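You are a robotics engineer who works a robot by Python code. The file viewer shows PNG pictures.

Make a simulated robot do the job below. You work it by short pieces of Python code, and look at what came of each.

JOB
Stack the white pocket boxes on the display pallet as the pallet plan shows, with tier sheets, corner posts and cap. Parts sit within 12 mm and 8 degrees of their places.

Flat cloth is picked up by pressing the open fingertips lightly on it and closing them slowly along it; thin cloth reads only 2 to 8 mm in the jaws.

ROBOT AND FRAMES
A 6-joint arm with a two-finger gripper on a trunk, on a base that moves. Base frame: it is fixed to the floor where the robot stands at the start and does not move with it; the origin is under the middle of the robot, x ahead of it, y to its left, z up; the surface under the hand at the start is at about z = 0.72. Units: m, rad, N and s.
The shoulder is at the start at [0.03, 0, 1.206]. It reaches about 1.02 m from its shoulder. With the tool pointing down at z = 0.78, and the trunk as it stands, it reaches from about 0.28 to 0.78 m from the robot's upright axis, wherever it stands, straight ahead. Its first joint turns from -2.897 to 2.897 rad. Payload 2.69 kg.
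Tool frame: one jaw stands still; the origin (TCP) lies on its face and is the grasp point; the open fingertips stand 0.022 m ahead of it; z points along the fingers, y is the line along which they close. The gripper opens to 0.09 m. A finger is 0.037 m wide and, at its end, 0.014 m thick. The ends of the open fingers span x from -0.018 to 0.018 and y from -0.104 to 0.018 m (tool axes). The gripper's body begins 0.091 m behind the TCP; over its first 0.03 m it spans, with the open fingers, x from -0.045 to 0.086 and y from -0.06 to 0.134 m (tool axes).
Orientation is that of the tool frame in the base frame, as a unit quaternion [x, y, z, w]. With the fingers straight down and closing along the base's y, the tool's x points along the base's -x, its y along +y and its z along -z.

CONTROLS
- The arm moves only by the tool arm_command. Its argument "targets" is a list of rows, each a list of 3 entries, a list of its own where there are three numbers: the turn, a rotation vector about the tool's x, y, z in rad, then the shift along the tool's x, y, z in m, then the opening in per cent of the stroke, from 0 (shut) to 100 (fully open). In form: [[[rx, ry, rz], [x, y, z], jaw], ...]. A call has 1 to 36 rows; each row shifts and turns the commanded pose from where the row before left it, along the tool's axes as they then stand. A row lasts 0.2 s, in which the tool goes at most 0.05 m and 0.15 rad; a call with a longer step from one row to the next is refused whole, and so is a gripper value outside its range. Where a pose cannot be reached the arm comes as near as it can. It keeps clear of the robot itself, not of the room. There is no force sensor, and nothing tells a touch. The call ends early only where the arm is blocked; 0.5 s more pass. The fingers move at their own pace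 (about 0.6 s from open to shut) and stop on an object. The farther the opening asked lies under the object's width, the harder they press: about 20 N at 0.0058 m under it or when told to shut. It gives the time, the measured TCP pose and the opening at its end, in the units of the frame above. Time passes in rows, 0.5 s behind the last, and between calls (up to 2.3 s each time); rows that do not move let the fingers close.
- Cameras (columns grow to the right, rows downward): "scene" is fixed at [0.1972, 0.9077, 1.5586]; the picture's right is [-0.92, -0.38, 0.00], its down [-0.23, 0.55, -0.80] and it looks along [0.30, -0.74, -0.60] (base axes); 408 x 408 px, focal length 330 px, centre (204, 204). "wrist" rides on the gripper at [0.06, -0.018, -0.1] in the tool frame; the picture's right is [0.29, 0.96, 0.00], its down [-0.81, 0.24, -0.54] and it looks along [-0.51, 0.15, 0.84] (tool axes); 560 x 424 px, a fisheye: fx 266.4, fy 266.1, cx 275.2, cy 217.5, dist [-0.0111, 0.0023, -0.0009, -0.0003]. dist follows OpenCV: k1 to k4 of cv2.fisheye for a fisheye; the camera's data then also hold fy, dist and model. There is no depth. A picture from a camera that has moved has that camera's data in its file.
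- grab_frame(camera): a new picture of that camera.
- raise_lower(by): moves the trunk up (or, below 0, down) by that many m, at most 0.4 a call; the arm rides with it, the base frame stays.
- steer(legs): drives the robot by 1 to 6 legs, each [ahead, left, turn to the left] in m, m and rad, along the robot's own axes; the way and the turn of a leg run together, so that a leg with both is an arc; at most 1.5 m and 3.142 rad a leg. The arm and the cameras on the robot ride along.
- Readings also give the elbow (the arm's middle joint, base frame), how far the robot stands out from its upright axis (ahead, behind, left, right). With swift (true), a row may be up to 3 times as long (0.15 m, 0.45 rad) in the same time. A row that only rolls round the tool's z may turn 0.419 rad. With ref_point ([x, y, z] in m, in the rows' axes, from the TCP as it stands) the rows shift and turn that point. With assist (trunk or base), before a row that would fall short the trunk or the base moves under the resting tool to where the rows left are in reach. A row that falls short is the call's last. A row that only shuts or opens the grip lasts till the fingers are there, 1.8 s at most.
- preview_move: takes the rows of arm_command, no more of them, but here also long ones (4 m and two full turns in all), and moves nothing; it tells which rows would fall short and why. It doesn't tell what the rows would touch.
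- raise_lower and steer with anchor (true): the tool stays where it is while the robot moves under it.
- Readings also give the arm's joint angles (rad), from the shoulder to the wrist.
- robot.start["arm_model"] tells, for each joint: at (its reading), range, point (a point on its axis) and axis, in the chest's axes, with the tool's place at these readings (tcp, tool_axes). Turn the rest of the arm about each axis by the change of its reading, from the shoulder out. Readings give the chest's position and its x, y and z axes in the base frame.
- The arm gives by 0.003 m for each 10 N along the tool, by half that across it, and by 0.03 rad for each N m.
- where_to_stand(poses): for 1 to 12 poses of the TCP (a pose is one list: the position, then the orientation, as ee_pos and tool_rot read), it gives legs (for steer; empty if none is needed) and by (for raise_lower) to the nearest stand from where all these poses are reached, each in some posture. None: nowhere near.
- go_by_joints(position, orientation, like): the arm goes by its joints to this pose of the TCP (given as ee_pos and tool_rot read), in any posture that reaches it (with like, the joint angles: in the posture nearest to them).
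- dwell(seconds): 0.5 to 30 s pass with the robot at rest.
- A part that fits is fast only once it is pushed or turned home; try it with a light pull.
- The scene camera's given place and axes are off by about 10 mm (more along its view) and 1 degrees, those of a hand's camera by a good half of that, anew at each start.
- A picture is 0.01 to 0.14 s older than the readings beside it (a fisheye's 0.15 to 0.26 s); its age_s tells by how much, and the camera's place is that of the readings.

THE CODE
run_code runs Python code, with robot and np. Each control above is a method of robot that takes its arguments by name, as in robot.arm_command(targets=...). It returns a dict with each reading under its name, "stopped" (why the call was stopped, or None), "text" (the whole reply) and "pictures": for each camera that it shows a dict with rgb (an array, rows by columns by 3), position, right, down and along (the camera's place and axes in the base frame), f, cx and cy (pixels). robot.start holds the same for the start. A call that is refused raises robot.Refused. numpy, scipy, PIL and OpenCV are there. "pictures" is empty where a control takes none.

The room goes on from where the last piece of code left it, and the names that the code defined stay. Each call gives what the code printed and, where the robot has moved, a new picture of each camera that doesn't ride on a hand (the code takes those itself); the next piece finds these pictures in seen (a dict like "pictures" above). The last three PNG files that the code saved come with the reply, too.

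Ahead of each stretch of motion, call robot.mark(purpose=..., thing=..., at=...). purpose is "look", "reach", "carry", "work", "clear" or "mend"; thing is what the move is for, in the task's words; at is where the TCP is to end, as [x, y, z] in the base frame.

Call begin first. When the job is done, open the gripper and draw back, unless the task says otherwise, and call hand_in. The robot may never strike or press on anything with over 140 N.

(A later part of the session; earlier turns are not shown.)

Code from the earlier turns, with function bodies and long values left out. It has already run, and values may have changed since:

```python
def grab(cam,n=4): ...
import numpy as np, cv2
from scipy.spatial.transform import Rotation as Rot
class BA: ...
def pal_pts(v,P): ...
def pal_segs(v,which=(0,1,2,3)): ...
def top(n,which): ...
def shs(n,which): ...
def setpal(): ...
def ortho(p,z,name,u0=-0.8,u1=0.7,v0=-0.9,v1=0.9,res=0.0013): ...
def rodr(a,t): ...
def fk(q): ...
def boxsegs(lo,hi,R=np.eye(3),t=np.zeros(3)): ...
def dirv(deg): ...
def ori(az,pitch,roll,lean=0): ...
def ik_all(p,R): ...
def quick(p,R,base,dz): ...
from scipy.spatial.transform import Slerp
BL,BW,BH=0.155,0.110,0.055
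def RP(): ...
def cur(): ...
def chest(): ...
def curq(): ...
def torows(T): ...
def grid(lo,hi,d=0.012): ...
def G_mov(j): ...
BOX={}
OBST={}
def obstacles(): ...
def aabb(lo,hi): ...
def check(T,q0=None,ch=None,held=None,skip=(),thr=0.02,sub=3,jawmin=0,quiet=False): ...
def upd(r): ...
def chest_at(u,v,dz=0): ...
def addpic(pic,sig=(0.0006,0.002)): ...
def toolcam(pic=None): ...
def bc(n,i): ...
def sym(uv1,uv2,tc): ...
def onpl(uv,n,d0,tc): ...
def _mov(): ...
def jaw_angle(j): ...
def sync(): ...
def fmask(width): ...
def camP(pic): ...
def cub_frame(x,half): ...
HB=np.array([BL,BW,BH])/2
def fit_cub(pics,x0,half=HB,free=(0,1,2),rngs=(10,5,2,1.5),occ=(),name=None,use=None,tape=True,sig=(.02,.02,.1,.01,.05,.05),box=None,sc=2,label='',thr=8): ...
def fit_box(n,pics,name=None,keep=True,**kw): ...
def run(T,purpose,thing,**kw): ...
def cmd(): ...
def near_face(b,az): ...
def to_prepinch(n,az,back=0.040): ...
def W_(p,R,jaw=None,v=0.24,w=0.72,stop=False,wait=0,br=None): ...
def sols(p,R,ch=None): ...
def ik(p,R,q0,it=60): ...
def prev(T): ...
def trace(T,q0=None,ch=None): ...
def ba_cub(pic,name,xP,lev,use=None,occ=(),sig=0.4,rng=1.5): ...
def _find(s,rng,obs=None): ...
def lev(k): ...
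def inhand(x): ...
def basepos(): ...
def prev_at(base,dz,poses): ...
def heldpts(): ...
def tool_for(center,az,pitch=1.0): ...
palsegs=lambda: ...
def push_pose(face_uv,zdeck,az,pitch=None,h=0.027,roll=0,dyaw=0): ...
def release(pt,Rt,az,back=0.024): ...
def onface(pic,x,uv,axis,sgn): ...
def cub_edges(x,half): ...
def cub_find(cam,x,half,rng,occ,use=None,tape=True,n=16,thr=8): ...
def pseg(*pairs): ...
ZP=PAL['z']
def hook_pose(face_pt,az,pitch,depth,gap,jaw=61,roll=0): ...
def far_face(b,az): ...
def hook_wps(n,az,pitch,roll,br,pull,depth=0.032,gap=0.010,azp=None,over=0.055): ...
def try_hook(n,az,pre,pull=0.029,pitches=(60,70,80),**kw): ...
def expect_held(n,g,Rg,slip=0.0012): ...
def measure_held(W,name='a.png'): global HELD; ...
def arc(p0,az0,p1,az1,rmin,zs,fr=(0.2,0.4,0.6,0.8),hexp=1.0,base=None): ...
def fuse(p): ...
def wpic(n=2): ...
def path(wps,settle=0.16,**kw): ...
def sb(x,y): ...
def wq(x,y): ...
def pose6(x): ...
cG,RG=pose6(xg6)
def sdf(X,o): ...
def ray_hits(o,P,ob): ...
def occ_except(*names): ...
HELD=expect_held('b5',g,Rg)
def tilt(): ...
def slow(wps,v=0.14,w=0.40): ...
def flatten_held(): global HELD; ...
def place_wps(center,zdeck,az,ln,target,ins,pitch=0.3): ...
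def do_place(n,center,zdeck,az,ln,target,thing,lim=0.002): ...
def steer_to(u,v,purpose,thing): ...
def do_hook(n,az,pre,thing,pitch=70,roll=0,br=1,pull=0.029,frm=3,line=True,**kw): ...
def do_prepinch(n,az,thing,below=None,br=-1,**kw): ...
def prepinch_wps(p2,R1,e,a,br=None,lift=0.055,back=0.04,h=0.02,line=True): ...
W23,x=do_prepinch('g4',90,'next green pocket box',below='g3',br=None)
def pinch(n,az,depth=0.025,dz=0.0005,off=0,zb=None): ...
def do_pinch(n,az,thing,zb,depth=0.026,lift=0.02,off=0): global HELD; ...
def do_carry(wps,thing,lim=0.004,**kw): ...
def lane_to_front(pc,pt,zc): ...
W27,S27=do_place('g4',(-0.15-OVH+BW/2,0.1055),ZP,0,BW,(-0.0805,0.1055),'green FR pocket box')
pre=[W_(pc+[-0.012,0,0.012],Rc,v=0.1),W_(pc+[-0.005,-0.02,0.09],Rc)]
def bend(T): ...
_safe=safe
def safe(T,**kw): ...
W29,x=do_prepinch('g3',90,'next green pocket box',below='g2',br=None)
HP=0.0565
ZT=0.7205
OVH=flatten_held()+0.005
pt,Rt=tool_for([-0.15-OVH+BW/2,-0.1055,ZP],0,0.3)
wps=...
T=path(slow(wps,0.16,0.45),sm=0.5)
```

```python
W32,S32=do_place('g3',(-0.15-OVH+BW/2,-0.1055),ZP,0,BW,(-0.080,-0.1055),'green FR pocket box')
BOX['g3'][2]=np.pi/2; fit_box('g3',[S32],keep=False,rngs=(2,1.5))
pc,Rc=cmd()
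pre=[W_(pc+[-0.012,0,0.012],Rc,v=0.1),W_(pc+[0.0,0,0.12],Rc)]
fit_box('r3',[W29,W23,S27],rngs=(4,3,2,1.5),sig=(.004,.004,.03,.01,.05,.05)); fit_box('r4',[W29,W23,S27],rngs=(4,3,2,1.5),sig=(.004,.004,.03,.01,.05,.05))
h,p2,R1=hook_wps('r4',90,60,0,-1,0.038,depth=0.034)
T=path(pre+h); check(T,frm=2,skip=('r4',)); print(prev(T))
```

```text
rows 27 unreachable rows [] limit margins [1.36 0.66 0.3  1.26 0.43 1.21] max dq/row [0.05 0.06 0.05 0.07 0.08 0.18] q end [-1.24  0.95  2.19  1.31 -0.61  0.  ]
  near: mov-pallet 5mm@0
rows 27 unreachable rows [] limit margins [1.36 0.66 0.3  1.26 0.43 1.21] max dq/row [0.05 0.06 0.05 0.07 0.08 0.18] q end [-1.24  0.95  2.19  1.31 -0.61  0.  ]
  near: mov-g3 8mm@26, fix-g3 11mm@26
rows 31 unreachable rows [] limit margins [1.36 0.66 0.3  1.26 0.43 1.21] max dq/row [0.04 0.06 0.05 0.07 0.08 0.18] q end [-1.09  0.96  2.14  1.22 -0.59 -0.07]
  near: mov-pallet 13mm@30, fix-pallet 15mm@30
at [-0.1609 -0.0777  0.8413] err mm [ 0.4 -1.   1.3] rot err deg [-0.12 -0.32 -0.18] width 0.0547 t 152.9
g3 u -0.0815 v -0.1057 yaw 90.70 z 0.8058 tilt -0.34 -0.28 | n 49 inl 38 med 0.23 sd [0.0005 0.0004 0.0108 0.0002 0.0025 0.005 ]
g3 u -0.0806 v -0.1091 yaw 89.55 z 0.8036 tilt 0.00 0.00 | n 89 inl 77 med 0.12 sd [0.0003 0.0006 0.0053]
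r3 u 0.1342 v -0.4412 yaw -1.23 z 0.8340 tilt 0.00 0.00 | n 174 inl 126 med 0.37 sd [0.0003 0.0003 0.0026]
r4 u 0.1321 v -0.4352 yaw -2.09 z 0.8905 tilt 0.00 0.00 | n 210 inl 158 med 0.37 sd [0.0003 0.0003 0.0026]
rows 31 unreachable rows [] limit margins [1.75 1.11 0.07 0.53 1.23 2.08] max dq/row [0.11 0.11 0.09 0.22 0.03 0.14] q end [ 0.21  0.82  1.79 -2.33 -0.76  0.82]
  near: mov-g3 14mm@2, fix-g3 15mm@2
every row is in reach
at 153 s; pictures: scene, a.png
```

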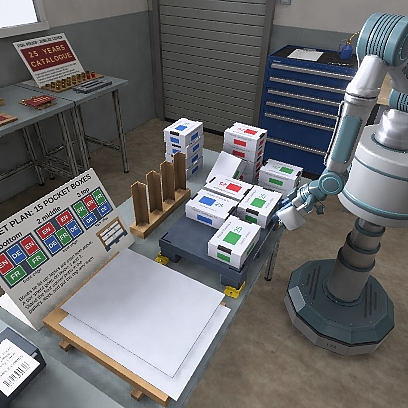

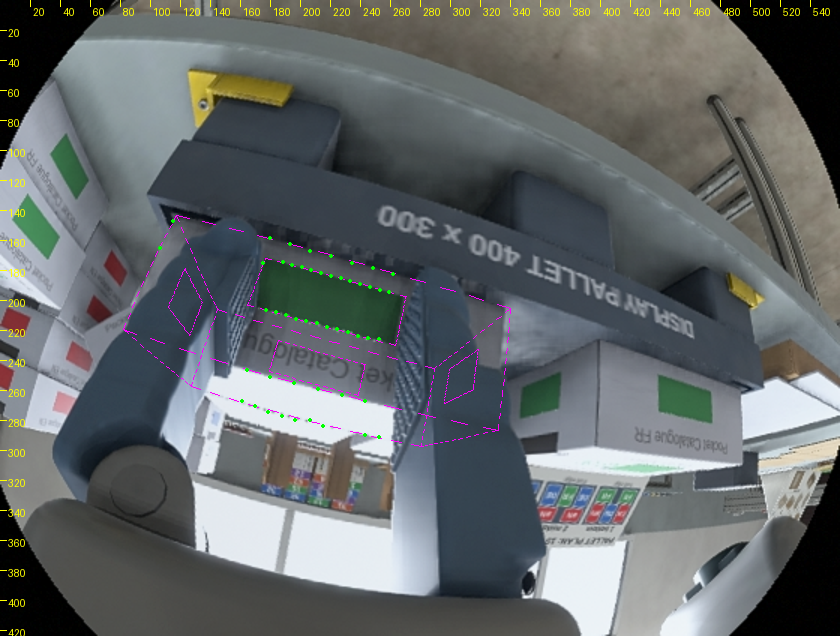

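```python
for n in ('r5','b5','g4','g3'): BOX[n][3]=ZP+0.0015
W33=do_hook('r4',90,pre,'next red pocket box',pitch=60,br=-1,pull=0.041,frm=2,depth=0.034)
print(BOX['r4']); BOX['r4'][:3]=[0.132,-0.476,np.radians(0.3)]
W34,x=do_prepinch('r4',90,'next red pocket box',below='r3',br=None)
```

```text
rows 26 unreachable rows [] limit margins [1.75 1.11 0.07 0.54 1.23 2.08] max dq/row [0.11 0.11 0.09 0.22 0.03 0.14] q end [ 0.12  0.82  1.8  -2.28 -0.73  0.85]
  near: fix-r4 5mm@25, mov-r4 8mm@25, mov-g3 13mm@2, fix-g3 14mm@2
rows 32 unreachable rows [] limit margins [1.75 1.11 0.07 0.53 1.23 2.08] max dq/row [0.11 0.1  0.09 0.21 0.02 0.14] q end [ 0.22  0.82  1.79 -2.33 -0.77  0.81]
  near: mov-g3 11mm@2, fix-g3 12mm@2
at [ 0.1024 -0.4014  0.9468] err mm [-1.7  0.4  2.9] rot err deg [ 0.17 -0.45  0.26] width 0.0547 t 159.5
r4 u 0.1335 v -0.4748 yaw 0.80 z 0.8913 tilt 0.00 0.00 | n 18 inl 18 med 0.07 sd [0.0001 0.0002 0.0027 0.0001]
[np.float64(0.1335209897343323), np.float64(-0.47484679645989514), np.float64(0.013927207515406527), 0.8905]
rows 17 unreachable rows [] limit margins [2.21 0.63 0.76 0.39 0.11 0.85] max dq/row [0.07 0.08 0.12 0.07 0.15 0.11] q end [ 0.65  1.43  1.06 -2.01 -1.89  2.15]
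  near: mov-r4 14mm@6, fix-r4 19mm@16
wrist bend toward the housing 1.81
Traceback (most recent call last):
  File "code82", line 4, in <module>
    W34,x=do_prepinch('r4',90,'next red pocket box',below='r3',br=None)
          ~~~~~~~~~~~^^^^^^^^^^^^^^^^^^^^^^^^^^^^^^^^^^^^^^^^^^^^^^^^^^
  File "code69", line 6, in do_prepinch
    e,a,ln=near_face(BOX[n],az); pc,Rc=cmd(); T=path(prepinch_wps(pc,Rc,e,a,br,**kw)); safe(T,frm=2)
                                                                                       ~~~~^^^^^^^^^
  File "code78", line 13, in safe
    if m>1.79: raise RuntimeError('wrist bend')
               ^^^^^^^^^^^^^^^^^^^^^^^^^^^^^^^^
RuntimeError: wrist bend
at 160 s; pictures: scene, a.png
```

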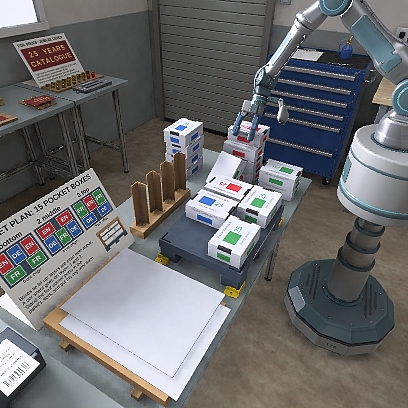

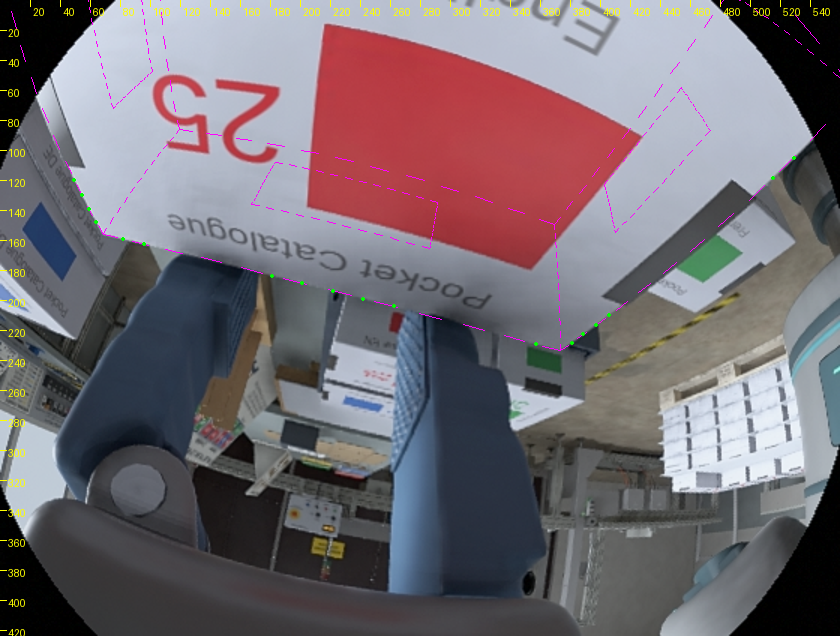

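```python
BOX['r4'][:3]=[0.1335,-0.4748,np.radians(0.7)]
e,a,ln=near_face(BOX['r4'],90); pc,Rc=cmd()
T2=path(prepinch_wps(pc,Rc,e,a,None,back=0.062)); t=prev(T2); print(t,bend(T2))
BENDMAX=[1.79]
def safe(T,**kw):
    _safe(T,**kw); m=bend(T)
    if m>1.72: print('wrist bend toward the housing',round(m,2))
    if m>BENDMAX[0]: raise RuntimeError('wrist bend')
if t.startswith('every'):
    BENDMAX[0]=1.82
    W34,x=do_prepinch('r4',90,'next red pocket box',below='r3',br=None,back=0.036)
```

```text
would fall short: row 13 (row 13: the arm would meet the robot's body; short by 0.009 m and 0.122 rad; another posture of the arm reaches the last pose; with assist the robot looks for a place from which the rows are in reach) 1.8463636968324342
at 160 s; pictures: scene
```

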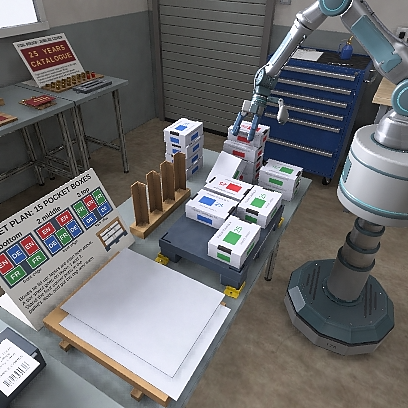

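```python
d=dirv(a)
for back,pit in ((0.036,0),(0.036,-2),(0.036,-4),(0.036,-6),(-0.008,-4),(-0.008,-8),(-0.008,-12)):
    poses=[(pc+[0,0,0.06],Rc),(e-d*0.015+[0,0,0.08],ori(a,35,60)),(e-d*back+[0,0,0.005],ori(a,20,90)),(e-d*back+[0,0,0.005],ori(a,pit,90))]
    s=[x for x in sols(*poses[-1]) if x[4]<0]
    print(back,pit,np.round(s,2),prev_at(basepos(),0,poses)[:90])
```

```text
0.036 0 [[ 0.64  1.43  1.05 -2.01 -1.89  2.16]] every row is in reach
0.036 -2 [[ 0.64  1.45  1.03 -1.99 -1.92  2.16]] every row is in reach
0.036 -4 [[ 0.64  1.47  1.02 -1.97 -1.94  2.17]] every row is in reach
0.036 -6 [[ 0.64  1.49  1.   -1.95 -1.97  2.18]] every row is in reach
-0.008 -4 [[ 0.58  1.43  1.13 -1.94 -1.89  2.11]] every row is in reach
-0.008 -8 [[ 0.58  1.46  1.1  -1.9  -1.94  2.12]] every row is in reach
-0.008 -12 [[ 0.58  1.5   1.07 -1.86 -2.    2.13]] every row is in reach
at 160 s; pictures: scene
```

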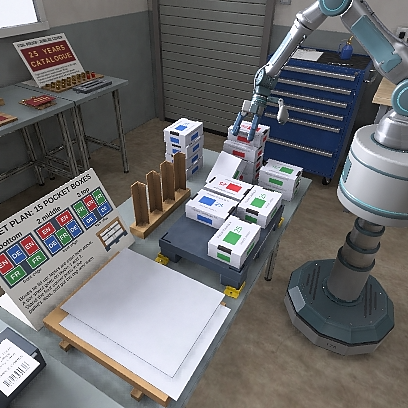

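```python
def prepinch_wps(p2,R1,e,a,br=None,lift=0.055,back=0.04,h=0.03,line=True):
    d=dirv(a); Rf=ori(a,0,90); Rm=ori(a,20,90); S=Slerp([0,1],Rot.from_matrix([R1,Rm]))
    w=W_(e-d*(back+0.008)+[0,0,h],Rm,78,br=br); w['line']=line
    return [W_(p2+d*0.008+[0,0,0.014],R1,v=0.12),W_(p2+[0,0,lift],R1),W_(e-d*0.015+[0,0,0.072],S(0.35).as_matrix() if br is None else R1,66),w,W_(e-d*back+[0,0,0.005],Rf,80,v=0.12)]
def bend(T):
    cp,cR=chest(); q=curq(); m=0
    for i in range(1,len(T[0])):
        rv=Rot.from_matrix(T[1][i-1].T@T[1][i]).as_rotvec()
        for s in (0.33,0.67,1): q,e=ik(cR.T@(T[0][i-1]+s*(T[0][i]-T[0][i-1])-cp),cR.T@T[1][i-1]@Rot.from_rotvec(s*rv).as_matrix(),q)
        o=abs(q[5]+np.sign(q[4])*np.pi/2)
        if o<0.9: m=max(m,abs(q[4])-0.25*max(0,o-0.15)-0.5*max(0,o-0.35))
    return m
BENDMAX[0]=1.79
W34,x=do_prepinch('r4',90,'next red pocket box',below='r3',br=None,back=0.038)
```

```text
rows 19 unreachable rows [] limit margins [2.21 0.62 0.76 0.37 0.12 0.84] max dq/row [0.07 0.08 0.11 0.07 0.12 0.11] q end [ 0.65  1.43  1.05 -2.01 -1.89  2.16]
  near: mov-r4 15mm@2, fix-r4 17mm@18
at [ 0.1343 -0.5675  0.9494] err mm [-0.4  0.3 -1.1] rot err deg [-0.12 -0.58  0.07] width 0.0715 t 164.2
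r4 u 0.1330 v -0.4742 yaw 0.70 z 0.8920 tilt 0.00 0.00 | n 85 inl 74 med 0.15 sd [0.0001 0.0002 0.0001]
r3 u 0.1364 v -0.4404 yaw -1.23 z 0.8350 tilt 0.00 0.00 | n 49 inl 45 med 0.20 sd [0.0001 0.0004 0.0002]
overhang 0.03375568729778228
at 164 s; pictures: scene, b.png
```

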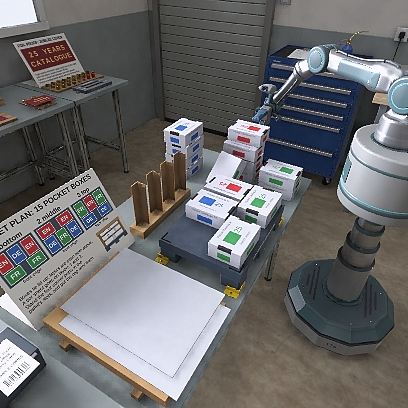

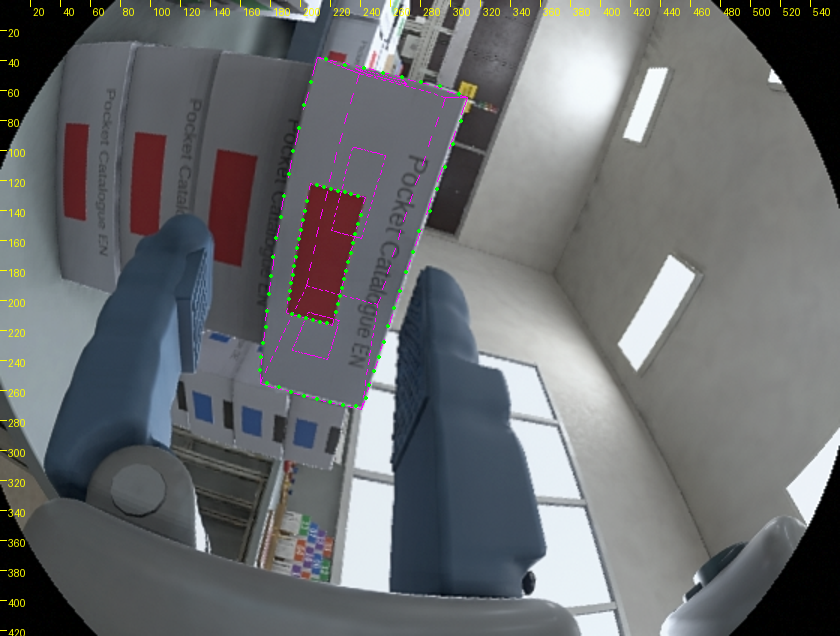

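```python
W35=do_pinch('r4',90,'next red pocket box',x[3],depth=0.027)
OVH=flatten_held()+0.005
BA_=(-0.42,0.12); sh=np.r_[np.array(BA_)-basepos(),0]
pt,Rt=tool_for([0.058,0.2+OVH-BW/2,ZP],-90,0.3); pc,Rc=cmd(); print(pt,sh)
pe=pt-sh+[0.02,-0.03,0]; pe[2]=1.0
wps=[W_(pc+[0,0,0.05],Rc)]+arc(pc,90,pe,-88,0.42,(1.04,1.045,1.045,1.03),hexp=1.0)+[W_(pe,ori(-88,0,90))]
T=path(slow(wps,0.2,0.5),sm=0.5); check(T,held=heldpts(),jawmin=64); print(prev(T),bend(T)); trace([a[::3] for a in T])
```

```text
rows 15 unreachable rows [] limit margins [2.22 0.63 1.02 0.85 0.12 0.85] max dq/row [0.02 0.02 0.03 0.01 0.02 0.01] q end [ 0.59  1.35  1.21 -1.98 -1.83  2.1 ]
  near: mov-r3 7mm@7
at [ 0.1341 -0.5225  0.9671] err mm [ 0.4  1.7 -0.4] rot err deg [ 0.17 -0.15  0.15] width 0.0584 t 168.2
held u 0.1330 v -0.4736 yaw 0.90 z 0.9108 tilt -0.21 0.29 | n 78 inl 72 med 0.14 sd [0.0001 0.0001 0.0015 0.0004 0.0084 0.0014]
in hand [-0.0002 -0.0289  0.0497] was [ 0.    -0.028  0.05 ]
tilt (np.float64(0.3790079634410126), np.float64(-0.380762009741788)) width 0.0584
[0.0583 0.2268 0.8598] [0.0491 0.6004 0.    ]
rows 37 unreachable rows [] limit margins [2.28 0.72 0.34 0.76 0.18 0.9 ] max dq/row [0.04 0.06 0.1  0.14 0.07 0.06] q end [-0.47  1.14  1.65  2.1  -1.76  1.27]
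  near: mov-r3 12mm@0
every row is in reach 1.7171735296918005
0 [ 0.134 -0.523  0.967] az 91 pitch -0 [ 0.59  1.34  1.23 -1.98 -1.83  2.09] 0
1 [ 0.137 -0.513  1.014] az 88 pitch -0 [ 0.58  1.22  1.36 -1.93 -1.79  2.1 ] 0
2 [ 0.152 -0.462  1.029] az 72 pitch -0 [ 0.52  1.08  1.66 -1.64 -1.6   1.96] 0
3 [ 0.168 -0.414  1.039] az 55 pitch -0 [ 0.4   0.99  1.91 -1.25 -1.49  1.8 ] 0
4 [ 0.177 -0.412  1.042] az 39 pitch -0 [ 0.32  0.95  2.07 -0.88 -1.49  1.66] 0
5 [ 0.185 -0.418  1.044] az 22 pitch -0 [ 0.2   0.93  2.17 -0.47 -1.54  1.59] 0
6 [ 0.185 -0.44   1.045] az 5 pitch -0 [ 0.09  0.92  2.22 -0.07 -1.57  1.57] 0
7 [ 0.183 -0.468  1.045] az -11 pitch -0 [-0.01  0.92  2.21  0.33 -1.56  1.57] 0
8 [ 0.168 -0.481  1.04 ] az -28 pitch -0 [-0.13  0.94  2.15  0.74 -1.54  1.54] 0
9 [ 0.147 -0.488  1.033] az -44 pitch -0 [-0.23  0.97  2.05  1.12 -1.52  1.46] 0
10 [ 0.111 -0.47   1.023] az -61 pitch -0 [-0.33  1.02  1.91  1.51 -1.56  1.37] 0
11 [ 0.062 -0.43   1.009] az -77 pitch -0 [-0.43  1.09  1.75  1.89 -1.67  1.29] 0
12 [ 0.029 -0.404  1.   ] az -88 pitch -0 [-0.47  1.14  1.65  2.1  -1.75  1.27] 0
at 168 s; pictures: scene, a.png
```

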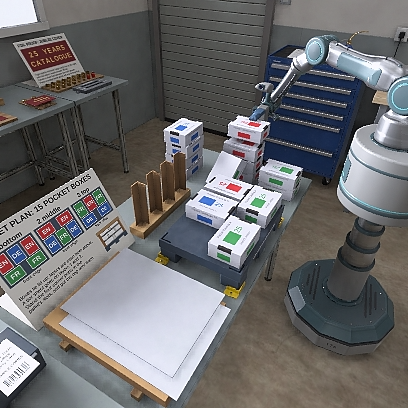

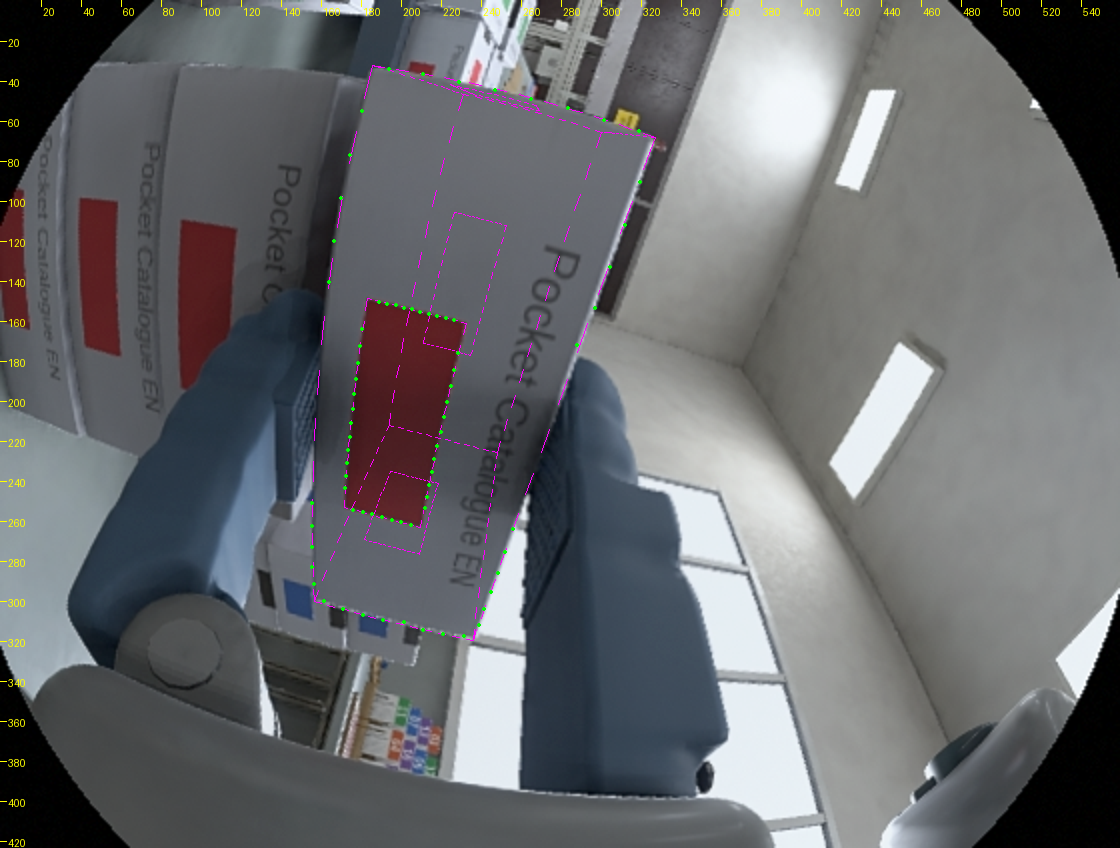

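```python
import inspect,time
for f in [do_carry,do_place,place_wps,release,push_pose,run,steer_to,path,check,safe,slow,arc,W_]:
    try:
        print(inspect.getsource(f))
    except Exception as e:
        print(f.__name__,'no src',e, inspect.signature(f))
```

```text
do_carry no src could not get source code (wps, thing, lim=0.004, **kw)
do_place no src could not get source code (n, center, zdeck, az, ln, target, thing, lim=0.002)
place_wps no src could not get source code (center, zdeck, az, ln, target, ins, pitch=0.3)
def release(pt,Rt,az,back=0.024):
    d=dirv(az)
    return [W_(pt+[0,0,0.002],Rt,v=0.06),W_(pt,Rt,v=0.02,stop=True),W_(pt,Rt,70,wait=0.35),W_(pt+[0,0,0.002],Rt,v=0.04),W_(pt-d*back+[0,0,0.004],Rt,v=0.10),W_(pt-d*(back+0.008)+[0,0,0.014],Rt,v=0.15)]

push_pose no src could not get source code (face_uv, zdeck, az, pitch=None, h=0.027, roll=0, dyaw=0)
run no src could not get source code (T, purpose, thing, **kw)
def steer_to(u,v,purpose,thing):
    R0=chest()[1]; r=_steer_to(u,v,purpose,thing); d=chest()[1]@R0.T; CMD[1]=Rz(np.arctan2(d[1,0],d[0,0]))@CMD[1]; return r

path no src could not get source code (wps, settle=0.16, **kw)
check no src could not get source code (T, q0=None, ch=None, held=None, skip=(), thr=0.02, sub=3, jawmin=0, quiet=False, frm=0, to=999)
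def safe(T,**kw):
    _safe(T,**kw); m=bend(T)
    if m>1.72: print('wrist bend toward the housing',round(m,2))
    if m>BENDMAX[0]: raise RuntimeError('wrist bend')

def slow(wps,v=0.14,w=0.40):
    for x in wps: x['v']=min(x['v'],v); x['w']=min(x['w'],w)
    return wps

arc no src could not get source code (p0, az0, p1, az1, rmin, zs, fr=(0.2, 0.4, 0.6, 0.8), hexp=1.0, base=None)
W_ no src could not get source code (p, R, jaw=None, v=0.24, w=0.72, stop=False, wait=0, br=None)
at 168 s; pictures: none, as the robot has not moved
```

```python
for w in wps: print({k:(np.round(v,3).tolist() if isinstance(v,np.ndarray) else v) for k,v in w.items()})
print(pt,Rt,OVH,BA_,HELD if np.size(HELD)<30 else np.shape(HELD))
print(cur()); print(curq()); print(basepos())
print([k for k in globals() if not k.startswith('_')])
g=grab('scene',900)
```

```text
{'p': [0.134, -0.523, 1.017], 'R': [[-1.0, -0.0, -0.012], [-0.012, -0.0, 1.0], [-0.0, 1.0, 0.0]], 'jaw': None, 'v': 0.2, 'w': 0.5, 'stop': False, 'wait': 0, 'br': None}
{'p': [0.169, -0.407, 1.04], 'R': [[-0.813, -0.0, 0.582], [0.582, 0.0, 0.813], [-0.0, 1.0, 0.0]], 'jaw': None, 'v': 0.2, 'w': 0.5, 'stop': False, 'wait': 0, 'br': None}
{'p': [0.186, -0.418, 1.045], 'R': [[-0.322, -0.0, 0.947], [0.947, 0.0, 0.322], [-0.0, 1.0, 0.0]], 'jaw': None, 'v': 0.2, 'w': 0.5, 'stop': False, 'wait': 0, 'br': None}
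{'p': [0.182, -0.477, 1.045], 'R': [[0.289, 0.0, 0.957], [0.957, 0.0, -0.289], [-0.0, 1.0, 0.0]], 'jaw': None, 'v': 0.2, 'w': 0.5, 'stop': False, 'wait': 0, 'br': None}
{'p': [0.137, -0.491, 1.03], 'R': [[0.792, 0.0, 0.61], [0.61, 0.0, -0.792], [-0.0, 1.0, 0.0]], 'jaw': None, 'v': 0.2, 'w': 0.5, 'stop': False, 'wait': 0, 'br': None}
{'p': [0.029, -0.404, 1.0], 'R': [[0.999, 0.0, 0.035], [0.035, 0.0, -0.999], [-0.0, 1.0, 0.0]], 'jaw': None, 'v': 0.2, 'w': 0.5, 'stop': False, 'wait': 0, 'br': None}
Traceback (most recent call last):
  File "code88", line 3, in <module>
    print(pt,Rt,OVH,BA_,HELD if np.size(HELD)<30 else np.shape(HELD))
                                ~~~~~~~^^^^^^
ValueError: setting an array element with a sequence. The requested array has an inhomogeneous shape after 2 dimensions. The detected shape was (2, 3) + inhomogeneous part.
at 168 s; pictures: none, as the robot has not moved
```

```python
print(pt,Rt,OVH,BA_); print(HELD)
print(cur()); print(curq()); print(basepos())
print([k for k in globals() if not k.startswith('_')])
print(BOX); print(OBST)
```

```text
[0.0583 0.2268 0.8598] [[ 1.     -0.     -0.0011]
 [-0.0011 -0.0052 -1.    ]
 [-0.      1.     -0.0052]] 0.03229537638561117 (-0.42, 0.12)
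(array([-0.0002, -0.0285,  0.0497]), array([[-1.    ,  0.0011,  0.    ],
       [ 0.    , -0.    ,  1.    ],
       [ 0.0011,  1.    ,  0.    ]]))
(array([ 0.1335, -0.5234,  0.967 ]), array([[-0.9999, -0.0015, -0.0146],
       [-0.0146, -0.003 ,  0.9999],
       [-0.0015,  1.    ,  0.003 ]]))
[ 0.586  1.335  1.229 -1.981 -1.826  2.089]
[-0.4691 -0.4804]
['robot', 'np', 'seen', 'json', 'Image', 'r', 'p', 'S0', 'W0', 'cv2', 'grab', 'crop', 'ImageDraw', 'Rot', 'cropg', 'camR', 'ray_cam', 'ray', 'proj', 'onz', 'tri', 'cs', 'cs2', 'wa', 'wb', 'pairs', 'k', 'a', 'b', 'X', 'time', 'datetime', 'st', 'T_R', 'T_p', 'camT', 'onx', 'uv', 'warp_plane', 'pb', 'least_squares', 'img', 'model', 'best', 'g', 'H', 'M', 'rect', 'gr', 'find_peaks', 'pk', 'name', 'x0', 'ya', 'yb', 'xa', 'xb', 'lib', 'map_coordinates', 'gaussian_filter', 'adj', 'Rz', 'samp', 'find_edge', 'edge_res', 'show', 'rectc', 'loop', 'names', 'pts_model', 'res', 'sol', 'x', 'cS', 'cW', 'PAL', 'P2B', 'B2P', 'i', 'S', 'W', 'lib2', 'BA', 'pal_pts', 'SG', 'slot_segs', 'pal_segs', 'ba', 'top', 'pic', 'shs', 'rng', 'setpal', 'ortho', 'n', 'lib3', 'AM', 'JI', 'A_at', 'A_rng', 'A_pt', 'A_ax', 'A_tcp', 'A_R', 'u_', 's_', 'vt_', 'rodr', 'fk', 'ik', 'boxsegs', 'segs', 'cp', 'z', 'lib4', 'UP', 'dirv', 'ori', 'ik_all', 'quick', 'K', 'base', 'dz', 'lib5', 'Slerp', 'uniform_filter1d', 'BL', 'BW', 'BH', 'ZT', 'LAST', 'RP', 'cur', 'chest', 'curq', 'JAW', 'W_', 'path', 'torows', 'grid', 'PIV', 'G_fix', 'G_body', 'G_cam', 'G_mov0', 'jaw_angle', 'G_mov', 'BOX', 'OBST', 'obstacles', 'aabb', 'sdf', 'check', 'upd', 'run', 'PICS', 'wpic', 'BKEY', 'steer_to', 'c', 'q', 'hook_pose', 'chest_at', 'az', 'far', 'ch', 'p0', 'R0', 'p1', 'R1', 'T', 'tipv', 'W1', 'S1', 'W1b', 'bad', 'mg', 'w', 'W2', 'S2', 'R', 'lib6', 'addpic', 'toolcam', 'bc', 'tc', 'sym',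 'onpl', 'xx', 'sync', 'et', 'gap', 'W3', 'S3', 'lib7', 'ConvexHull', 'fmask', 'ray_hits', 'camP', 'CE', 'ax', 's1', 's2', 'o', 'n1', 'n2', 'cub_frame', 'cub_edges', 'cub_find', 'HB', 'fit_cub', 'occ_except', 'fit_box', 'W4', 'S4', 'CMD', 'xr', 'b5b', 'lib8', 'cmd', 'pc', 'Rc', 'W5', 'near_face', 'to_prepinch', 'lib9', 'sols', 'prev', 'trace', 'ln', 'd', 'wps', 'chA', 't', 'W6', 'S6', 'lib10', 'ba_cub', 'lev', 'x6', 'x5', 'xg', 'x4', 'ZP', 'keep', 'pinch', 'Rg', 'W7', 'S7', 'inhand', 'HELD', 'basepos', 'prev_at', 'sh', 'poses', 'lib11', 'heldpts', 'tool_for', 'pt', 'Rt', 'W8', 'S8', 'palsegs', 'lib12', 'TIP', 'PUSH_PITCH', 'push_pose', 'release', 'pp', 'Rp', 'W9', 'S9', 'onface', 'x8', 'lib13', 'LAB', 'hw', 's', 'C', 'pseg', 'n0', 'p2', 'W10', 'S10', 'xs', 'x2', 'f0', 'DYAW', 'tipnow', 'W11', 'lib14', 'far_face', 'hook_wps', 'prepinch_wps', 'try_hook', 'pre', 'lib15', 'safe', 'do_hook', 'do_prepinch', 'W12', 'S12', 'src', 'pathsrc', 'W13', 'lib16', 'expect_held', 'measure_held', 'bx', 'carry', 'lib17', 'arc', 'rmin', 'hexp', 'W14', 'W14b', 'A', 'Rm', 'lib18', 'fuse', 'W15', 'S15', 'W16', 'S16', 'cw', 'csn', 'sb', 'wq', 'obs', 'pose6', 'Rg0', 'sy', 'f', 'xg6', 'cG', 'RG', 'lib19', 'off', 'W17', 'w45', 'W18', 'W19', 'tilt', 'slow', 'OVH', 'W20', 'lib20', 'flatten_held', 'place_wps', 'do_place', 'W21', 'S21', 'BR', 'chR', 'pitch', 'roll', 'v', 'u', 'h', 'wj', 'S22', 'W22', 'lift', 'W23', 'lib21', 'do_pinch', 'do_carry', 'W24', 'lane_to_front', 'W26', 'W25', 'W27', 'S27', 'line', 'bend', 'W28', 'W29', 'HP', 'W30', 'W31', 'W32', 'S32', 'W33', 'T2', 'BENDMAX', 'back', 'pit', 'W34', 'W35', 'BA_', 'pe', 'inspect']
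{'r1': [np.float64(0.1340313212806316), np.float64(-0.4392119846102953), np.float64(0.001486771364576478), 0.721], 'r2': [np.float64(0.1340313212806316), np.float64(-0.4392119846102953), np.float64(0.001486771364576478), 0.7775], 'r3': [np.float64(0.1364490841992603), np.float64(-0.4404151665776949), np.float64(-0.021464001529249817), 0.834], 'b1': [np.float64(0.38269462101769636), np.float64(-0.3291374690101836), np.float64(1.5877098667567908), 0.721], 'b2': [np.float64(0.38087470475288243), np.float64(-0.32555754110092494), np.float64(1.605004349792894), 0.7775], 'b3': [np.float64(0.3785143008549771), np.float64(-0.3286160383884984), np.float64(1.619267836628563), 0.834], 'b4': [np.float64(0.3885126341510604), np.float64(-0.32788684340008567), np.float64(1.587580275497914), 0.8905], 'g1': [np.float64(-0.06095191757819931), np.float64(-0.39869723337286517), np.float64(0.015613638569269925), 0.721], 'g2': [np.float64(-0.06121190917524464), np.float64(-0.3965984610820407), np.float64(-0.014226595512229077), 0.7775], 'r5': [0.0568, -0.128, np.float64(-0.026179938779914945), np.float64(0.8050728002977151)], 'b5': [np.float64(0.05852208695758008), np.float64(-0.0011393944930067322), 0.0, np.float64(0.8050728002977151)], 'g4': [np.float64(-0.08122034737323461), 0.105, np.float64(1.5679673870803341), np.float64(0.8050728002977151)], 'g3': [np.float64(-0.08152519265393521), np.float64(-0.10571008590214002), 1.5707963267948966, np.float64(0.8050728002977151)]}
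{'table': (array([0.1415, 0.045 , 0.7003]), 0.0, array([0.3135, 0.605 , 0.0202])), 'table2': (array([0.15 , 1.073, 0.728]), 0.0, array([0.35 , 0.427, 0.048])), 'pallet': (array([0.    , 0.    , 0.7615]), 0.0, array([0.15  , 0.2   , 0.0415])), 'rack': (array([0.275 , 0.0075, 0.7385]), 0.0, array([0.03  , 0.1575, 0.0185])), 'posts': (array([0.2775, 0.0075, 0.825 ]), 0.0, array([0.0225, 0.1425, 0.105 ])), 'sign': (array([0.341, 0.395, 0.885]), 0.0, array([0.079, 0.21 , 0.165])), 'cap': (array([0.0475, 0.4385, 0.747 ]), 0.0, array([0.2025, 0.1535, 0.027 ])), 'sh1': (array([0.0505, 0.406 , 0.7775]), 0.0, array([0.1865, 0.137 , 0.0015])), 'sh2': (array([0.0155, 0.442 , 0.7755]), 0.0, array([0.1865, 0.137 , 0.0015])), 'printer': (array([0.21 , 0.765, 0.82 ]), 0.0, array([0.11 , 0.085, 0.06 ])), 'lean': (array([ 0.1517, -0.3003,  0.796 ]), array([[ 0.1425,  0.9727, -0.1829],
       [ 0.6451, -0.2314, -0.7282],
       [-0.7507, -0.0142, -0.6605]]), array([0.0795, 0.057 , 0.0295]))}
at 168 s; pictures: none, as the robot has not moved
```

```python
r=do_carry(wps,'red EN pocket box',v=0.2,w=0.5)
print(cur(),curq())
W36=wpic(36)
```

```text
rows 37 unreachable rows [] limit margins [2.28 0.72 0.34 0.76 0.18 0.9 ] max dq/row [0.04 0.06 0.1  0.14 0.07 0.06] q end [-0.47  1.14  1.65  2.1  -1.76  1.27]
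  near: mov-r3 12mm@0
at [ 0.0283 -0.4013  0.9989] err mm [-0.9  2.2 -1.1] rot err deg [ 0.44 -0.37  0.07] width 0.0584 t 176.7
held u 0.0305 v -0.4493 yaw -177.88 z 0.9442 tilt 0.32 0.13 | n 63 inl 58 med 0.18 sd [0.0001 0.0002 0.0019 0.0006 0.0114 0.0016]
in hand [-0.     -0.0276  0.0483] was [-0.0002 -0.0285  0.0497]
tilt (np.float64(-0.6918417601817732), np.float64(0.3345923871990221)) width 0.0584
(array([ 0.0286, -0.4011,  0.9996]), array([[ 0.9993, -0.0079,  0.0356],
       [ 0.0356, -0.0068, -0.9993],
       [ 0.0082,  0.9999, -0.0065]])) [-0.469  1.133  1.658  2.1   -1.745  1.283]
at 177 s; pictures: scene, b.png
```

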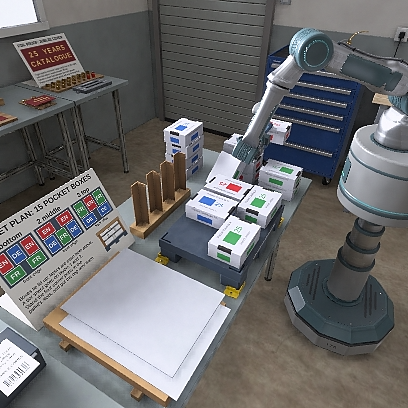

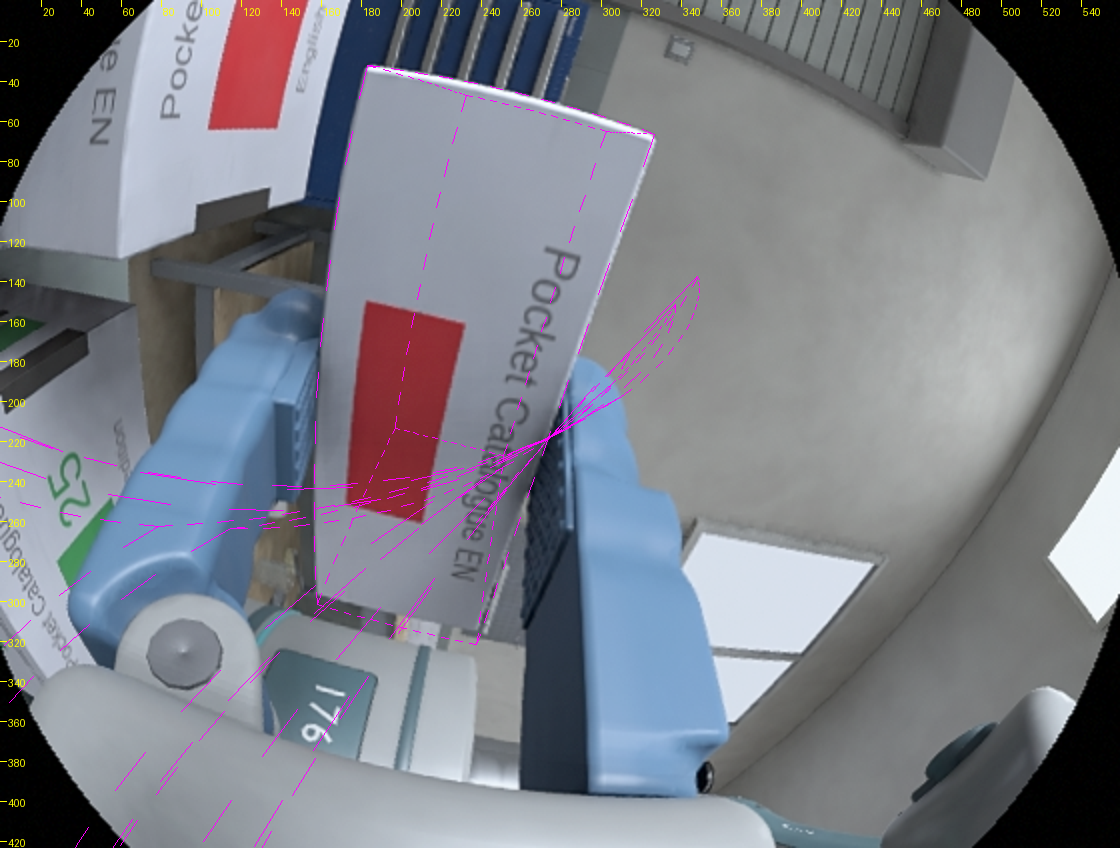

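```python
r=steer_to(*BA_,'carry','red EN pocket box')
print(basepos(),cur(),cmd(),curq(), r.get('stopped'))
pc,Rc=cmd()
OVH=flatten_held() if False else OVH
print(HELD)
```

```text
time: 180.1
ee_pos: [0.5522, 0.2286, 1.0003]
tool_rot: [0.706, -0.029, -0.027, 0.707]
width: 0.0584
joint angles: [-0.469, 1.134, 0.0, 1.66, 2.098, -1.749, 1.279]
elbow: [0.4223, 0.3902, 1.342]
trunk travel left (down, up): [-0.275, 0.265]
robot x, y, heading: [0.0473, 0.2165, 0.007]
stands out: [0.6, 0.27, 0.295, 0.27]
chest position: [0.0533, 0.2166, 1.2062]
chest axes: [[1.0, 0.0039, -0.0038], [-0.0039, 1.0, -0.0008], [0.0038, 0.0008, 1.0]]
base [-0.4269  0.1269  0.    ]
[-0.4269  0.1269] (array([0.0728, 0.2006, 1.0003]), array([[ 0.9991, -0.0029,  0.0432],
       [ 0.0432,  0.0012, -0.9991],
       [ 0.0029,  1.    ,  0.0013]])) (array([0.0728, 0.2006, 1.0003]), array([[ 0.9992, -0.    ,  0.0406],
       [ 0.0406, -0.    , -0.9992],
       [ 0.    ,  1.    ,  0.    ]])) [-0.469  1.134  1.66   2.098 -1.749  1.279] None
(array([-0.    , -0.0276,  0.0483]), array([[-1.    ,  0.0015,  0.0058],
       [ 0.0059,  0.0121,  0.9999],
       [ 0.0015,  0.9999, -0.0121]]))
at 180 s; pictures: scene
```

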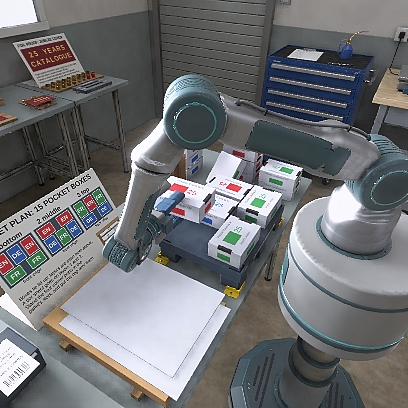

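```python
W37=wpic(37)
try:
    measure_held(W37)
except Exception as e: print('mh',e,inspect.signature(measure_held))
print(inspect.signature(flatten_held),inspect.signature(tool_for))
ins=flatten_held(); print(ins)
OVH=ins+0.005
center=(0.058,0.2+OVH-BW/2)
pt,Rt=tool_for(np.array([*center,ZP+0.0015+BH/2]),-90,0.3) if False else (pt,Rt)
print(place_wps(center,ZP,-90,BW,(0.058,0.128),ins)[0] if False else '')
w_=place_wps(center,ZP,-90,BW,(0.058,0.128),ins)
print(type(w_),len(w_))
```

```text
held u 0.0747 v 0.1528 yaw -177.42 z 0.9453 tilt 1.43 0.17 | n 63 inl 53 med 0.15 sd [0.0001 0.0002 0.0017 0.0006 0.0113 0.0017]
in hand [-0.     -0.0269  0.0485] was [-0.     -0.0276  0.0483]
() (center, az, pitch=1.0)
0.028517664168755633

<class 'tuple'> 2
at 180 s; pictures: a.png
```

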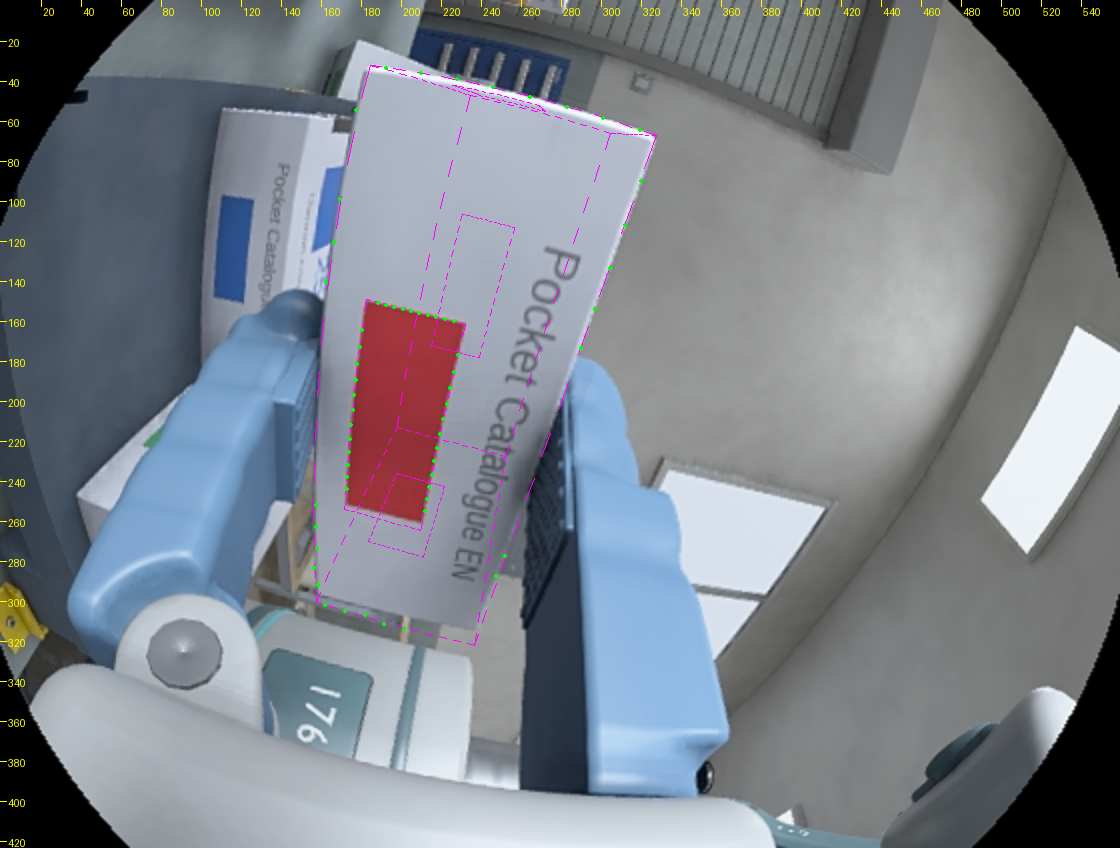

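```python
for x in w_:
    if isinstance(x,list):
        for w in x: print(np.round(w['p'],4),w['jaw'],w['v'],np.round(w['R'][:,2],3))
    else: print(x)
print(HELD)
pt,Rt=tool_for(np.array([*center,ZP+0.0015+BH/2]),-90,0.3)
print(pt,Rt)
wps=[W_(pt+[0.004,-0.004,0.075],Rt),W_(pt+[0,0,0.012],Rt)]
T=path(slow(wps,0.16,0.4)); check(T,held=HELD); prev(T)
```

```text
[0.0581 0.2269 0.8619] None 0.06 [-0.003 -1.    -0.005]
[0.0581 0.2269 0.8599] None 0.02 [-0.003 -1.    -0.005]
[0.0581 0.2269 0.8599] 70 0.24 [-0.003 -1.    -0.005]
[0.0581 0.2269 0.8619] None 0.04 [-0.003 -1.    -0.005]
[0.0581 0.2604 0.8639] None 0.1 [-0.003 -1.    -0.005]
[0.0581 0.2684 0.8739] None 0.15 [-0.003 -1.    -0.005]
[0.0681 0.2804 0.8899] 66 0.24 [ 0.    -0.94  -0.342]
[0.0868 0.2778 0.852 ] 61 0.24 [ 0.027 -0.573 -0.819]
[0.0868 0.2698 0.84  ] None 0.1 [ 0.027 -0.573 -0.819]
[0.0868 0.2538 0.84  ] None 0.06 [ 0.027 -0.573 -0.819]
[0.0868 0.2243 0.84  ] None 0.14 [ 0.027 -0.573 -0.819]
[0.0868 0.2093 0.84  ] None 0.05 [ 0.027 -0.573 -0.819]
(array([-0.    , -0.0283,  0.0485]), array([[-1.    ,  0.0025,  0.    ],
       [ 0.    , -0.    ,  1.    ],
       [ 0.0025,  1.    ,  0.    ]]))
[0.0581 0.2269 0.8886] [[ 1.     -0.     -0.0025]
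 [-0.0025 -0.0052 -1.    ]
 [-0.      1.     -0.0052]]
Traceback (most recent call last):
  File "code93", line 10, in <module>
    T=path(slow(wps,0.16,0.4)); check(T,held=HELD); prev(T)
                                ~~~~~^^^^^^^^^^^^^
ValueError: setting an array element with a sequence. The requested array has an inhomogeneous shape after 2 dimensions. The detected shape was (2, 3) + inhomogeneous part.
at 180 s; pictures: none, as the robot has not moved
```

```python
pt,Rt=w_[0][1]['p'].copy(),w_[0][1]['R'].copy()
wps=[W_(pt+[0.006,-0.006,0.075],Rt),W_(pt+[0,0,0.012],Rt)]
r=do_carry(wps,'red EN pocket box',v=0.16,w=0.4)
```

```text
rows 8 unreachable rows [] limit margins [2.36 0.61 0.92 0.68 0.25 1.69] max dq/row [0.01 0.07 0.06 0.03 0.   0.01] q end [-0.51  1.45  1.38  2.18 -1.75  1.31]
  near: mov-pallet 6mm@6, held-g4 7mm@7, held-pallet 13mm@7
wrist bend toward the housing 1.72
at [0.0594 0.2261 0.8723] err mm [ 1.2 -0.8  0.4] rot err deg [ 0.04 -0.22  0.11] width 0.0584 t 182.8
held u 0.0594 v 0.1769 yaw -179.81 z 0.8171 tilt 1.10 0.26 | n 55 inl 51 med 0.17 sd [0.0001 0.0002 0.0019 0.0006 0.0109 0.0017]
in hand [-0.     -0.0269  0.0486] was [-0.     -0.0283  0.0485]
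tilt (np.float64(-1.4350865051790829), np.float64(-0.033708881929710575)) width 0.0584
at 183 s; pictures: scene, b.png
```

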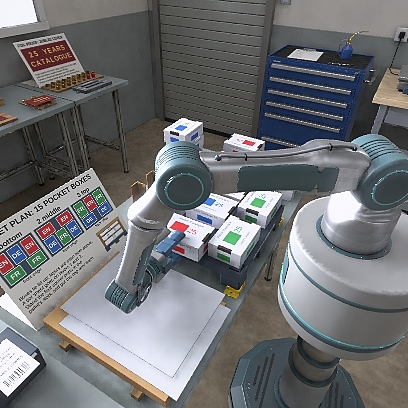

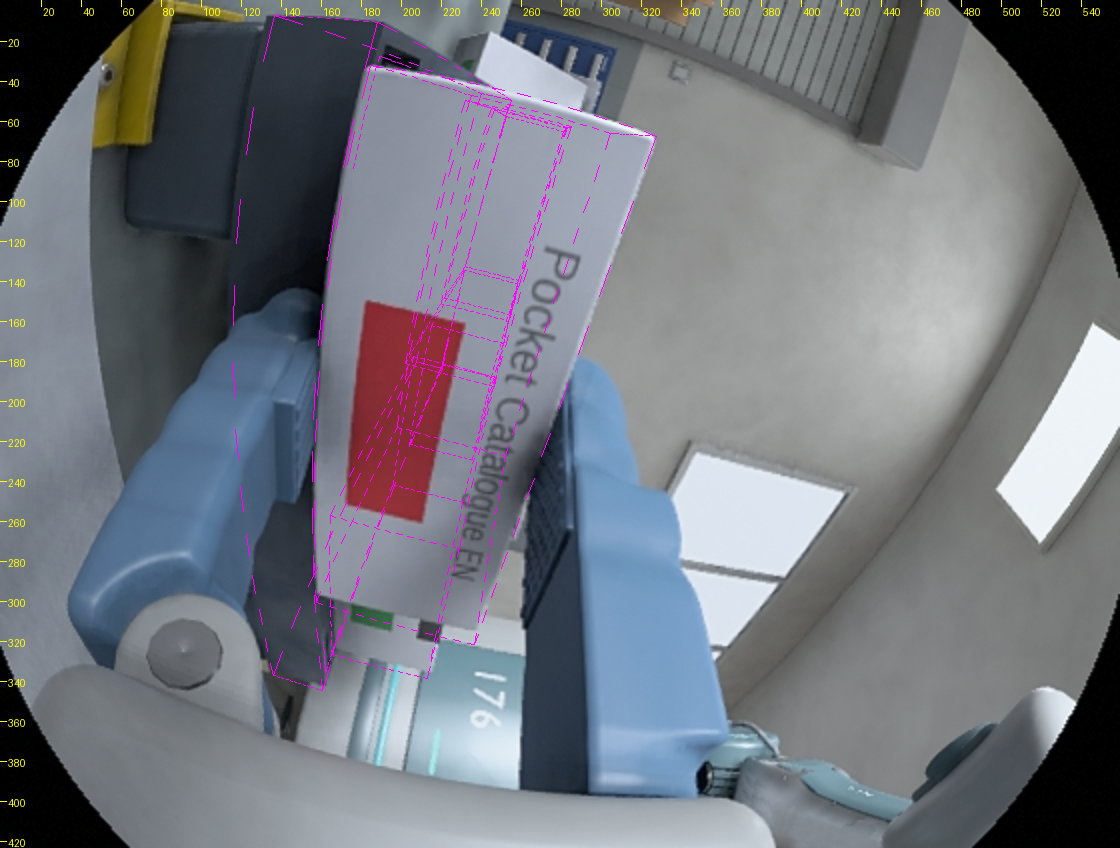

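```python
ins=flatten_held(); OVH=ins+0.005
r=do_place('r4',(0.058,0.2+OVH-BW/2),ZP,-90,BW,(0.058,0.128),'red EN pocket box')
```

```text
rows 27 unreachable rows [] limit margins [2.29 0.58 0.86 0.47 0.22 1.69] max dq/row [0.03 0.05 0.05 0.04 0.09 0.16] q end [-0.4   1.06  1.7   2.39 -0.84 -0.45]
  near: mov-pallet 5mm@0, mov-sh1 5mm@10, mov-cap 13mm@9, mov-sh2 14mm@10
wrist bend toward the housing 1.75
rows 27 unreachable rows [] limit margins [2.29 0.58 0.86 0.47 0.22 1.69] max dq/row [0.03 0.05 0.05 0.04 0.09 0.16] q end [-0.4   1.06  1.7   2.39 -0.84 -0.45]
  near: mov-r4 8mm@26, fix-r4 11mm@26
rows 31 unreachable rows [] limit margins [2.29 0.58 0.77 0.47 0.22 1.69] max dq/row [0.03 0.05 0.05 0.04 0.09 0.16] q end [-0.3   1.03  1.8   2.27 -0.77 -0.42]
  near: mov-pallet 12mm@30, fix-pallet 14mm@30
wrist bend toward the housing 1.75
at [0.0856 0.2103 0.8423] err mm [-1.2  1.   2.3] rot err deg [ 0.04 -0.42  0.03] width 0.0548 t 189.3
r4 u 0.0578 v 0.1282 yaw 0.79 z 0.8032 tilt 1.64 -0.35 | n 52 inl 47 med 0.16 sd [0.0003 0.0003 0.0084 0.0002 0.0021 0.0046]
at 189 s; pictures: scene, a.png
```

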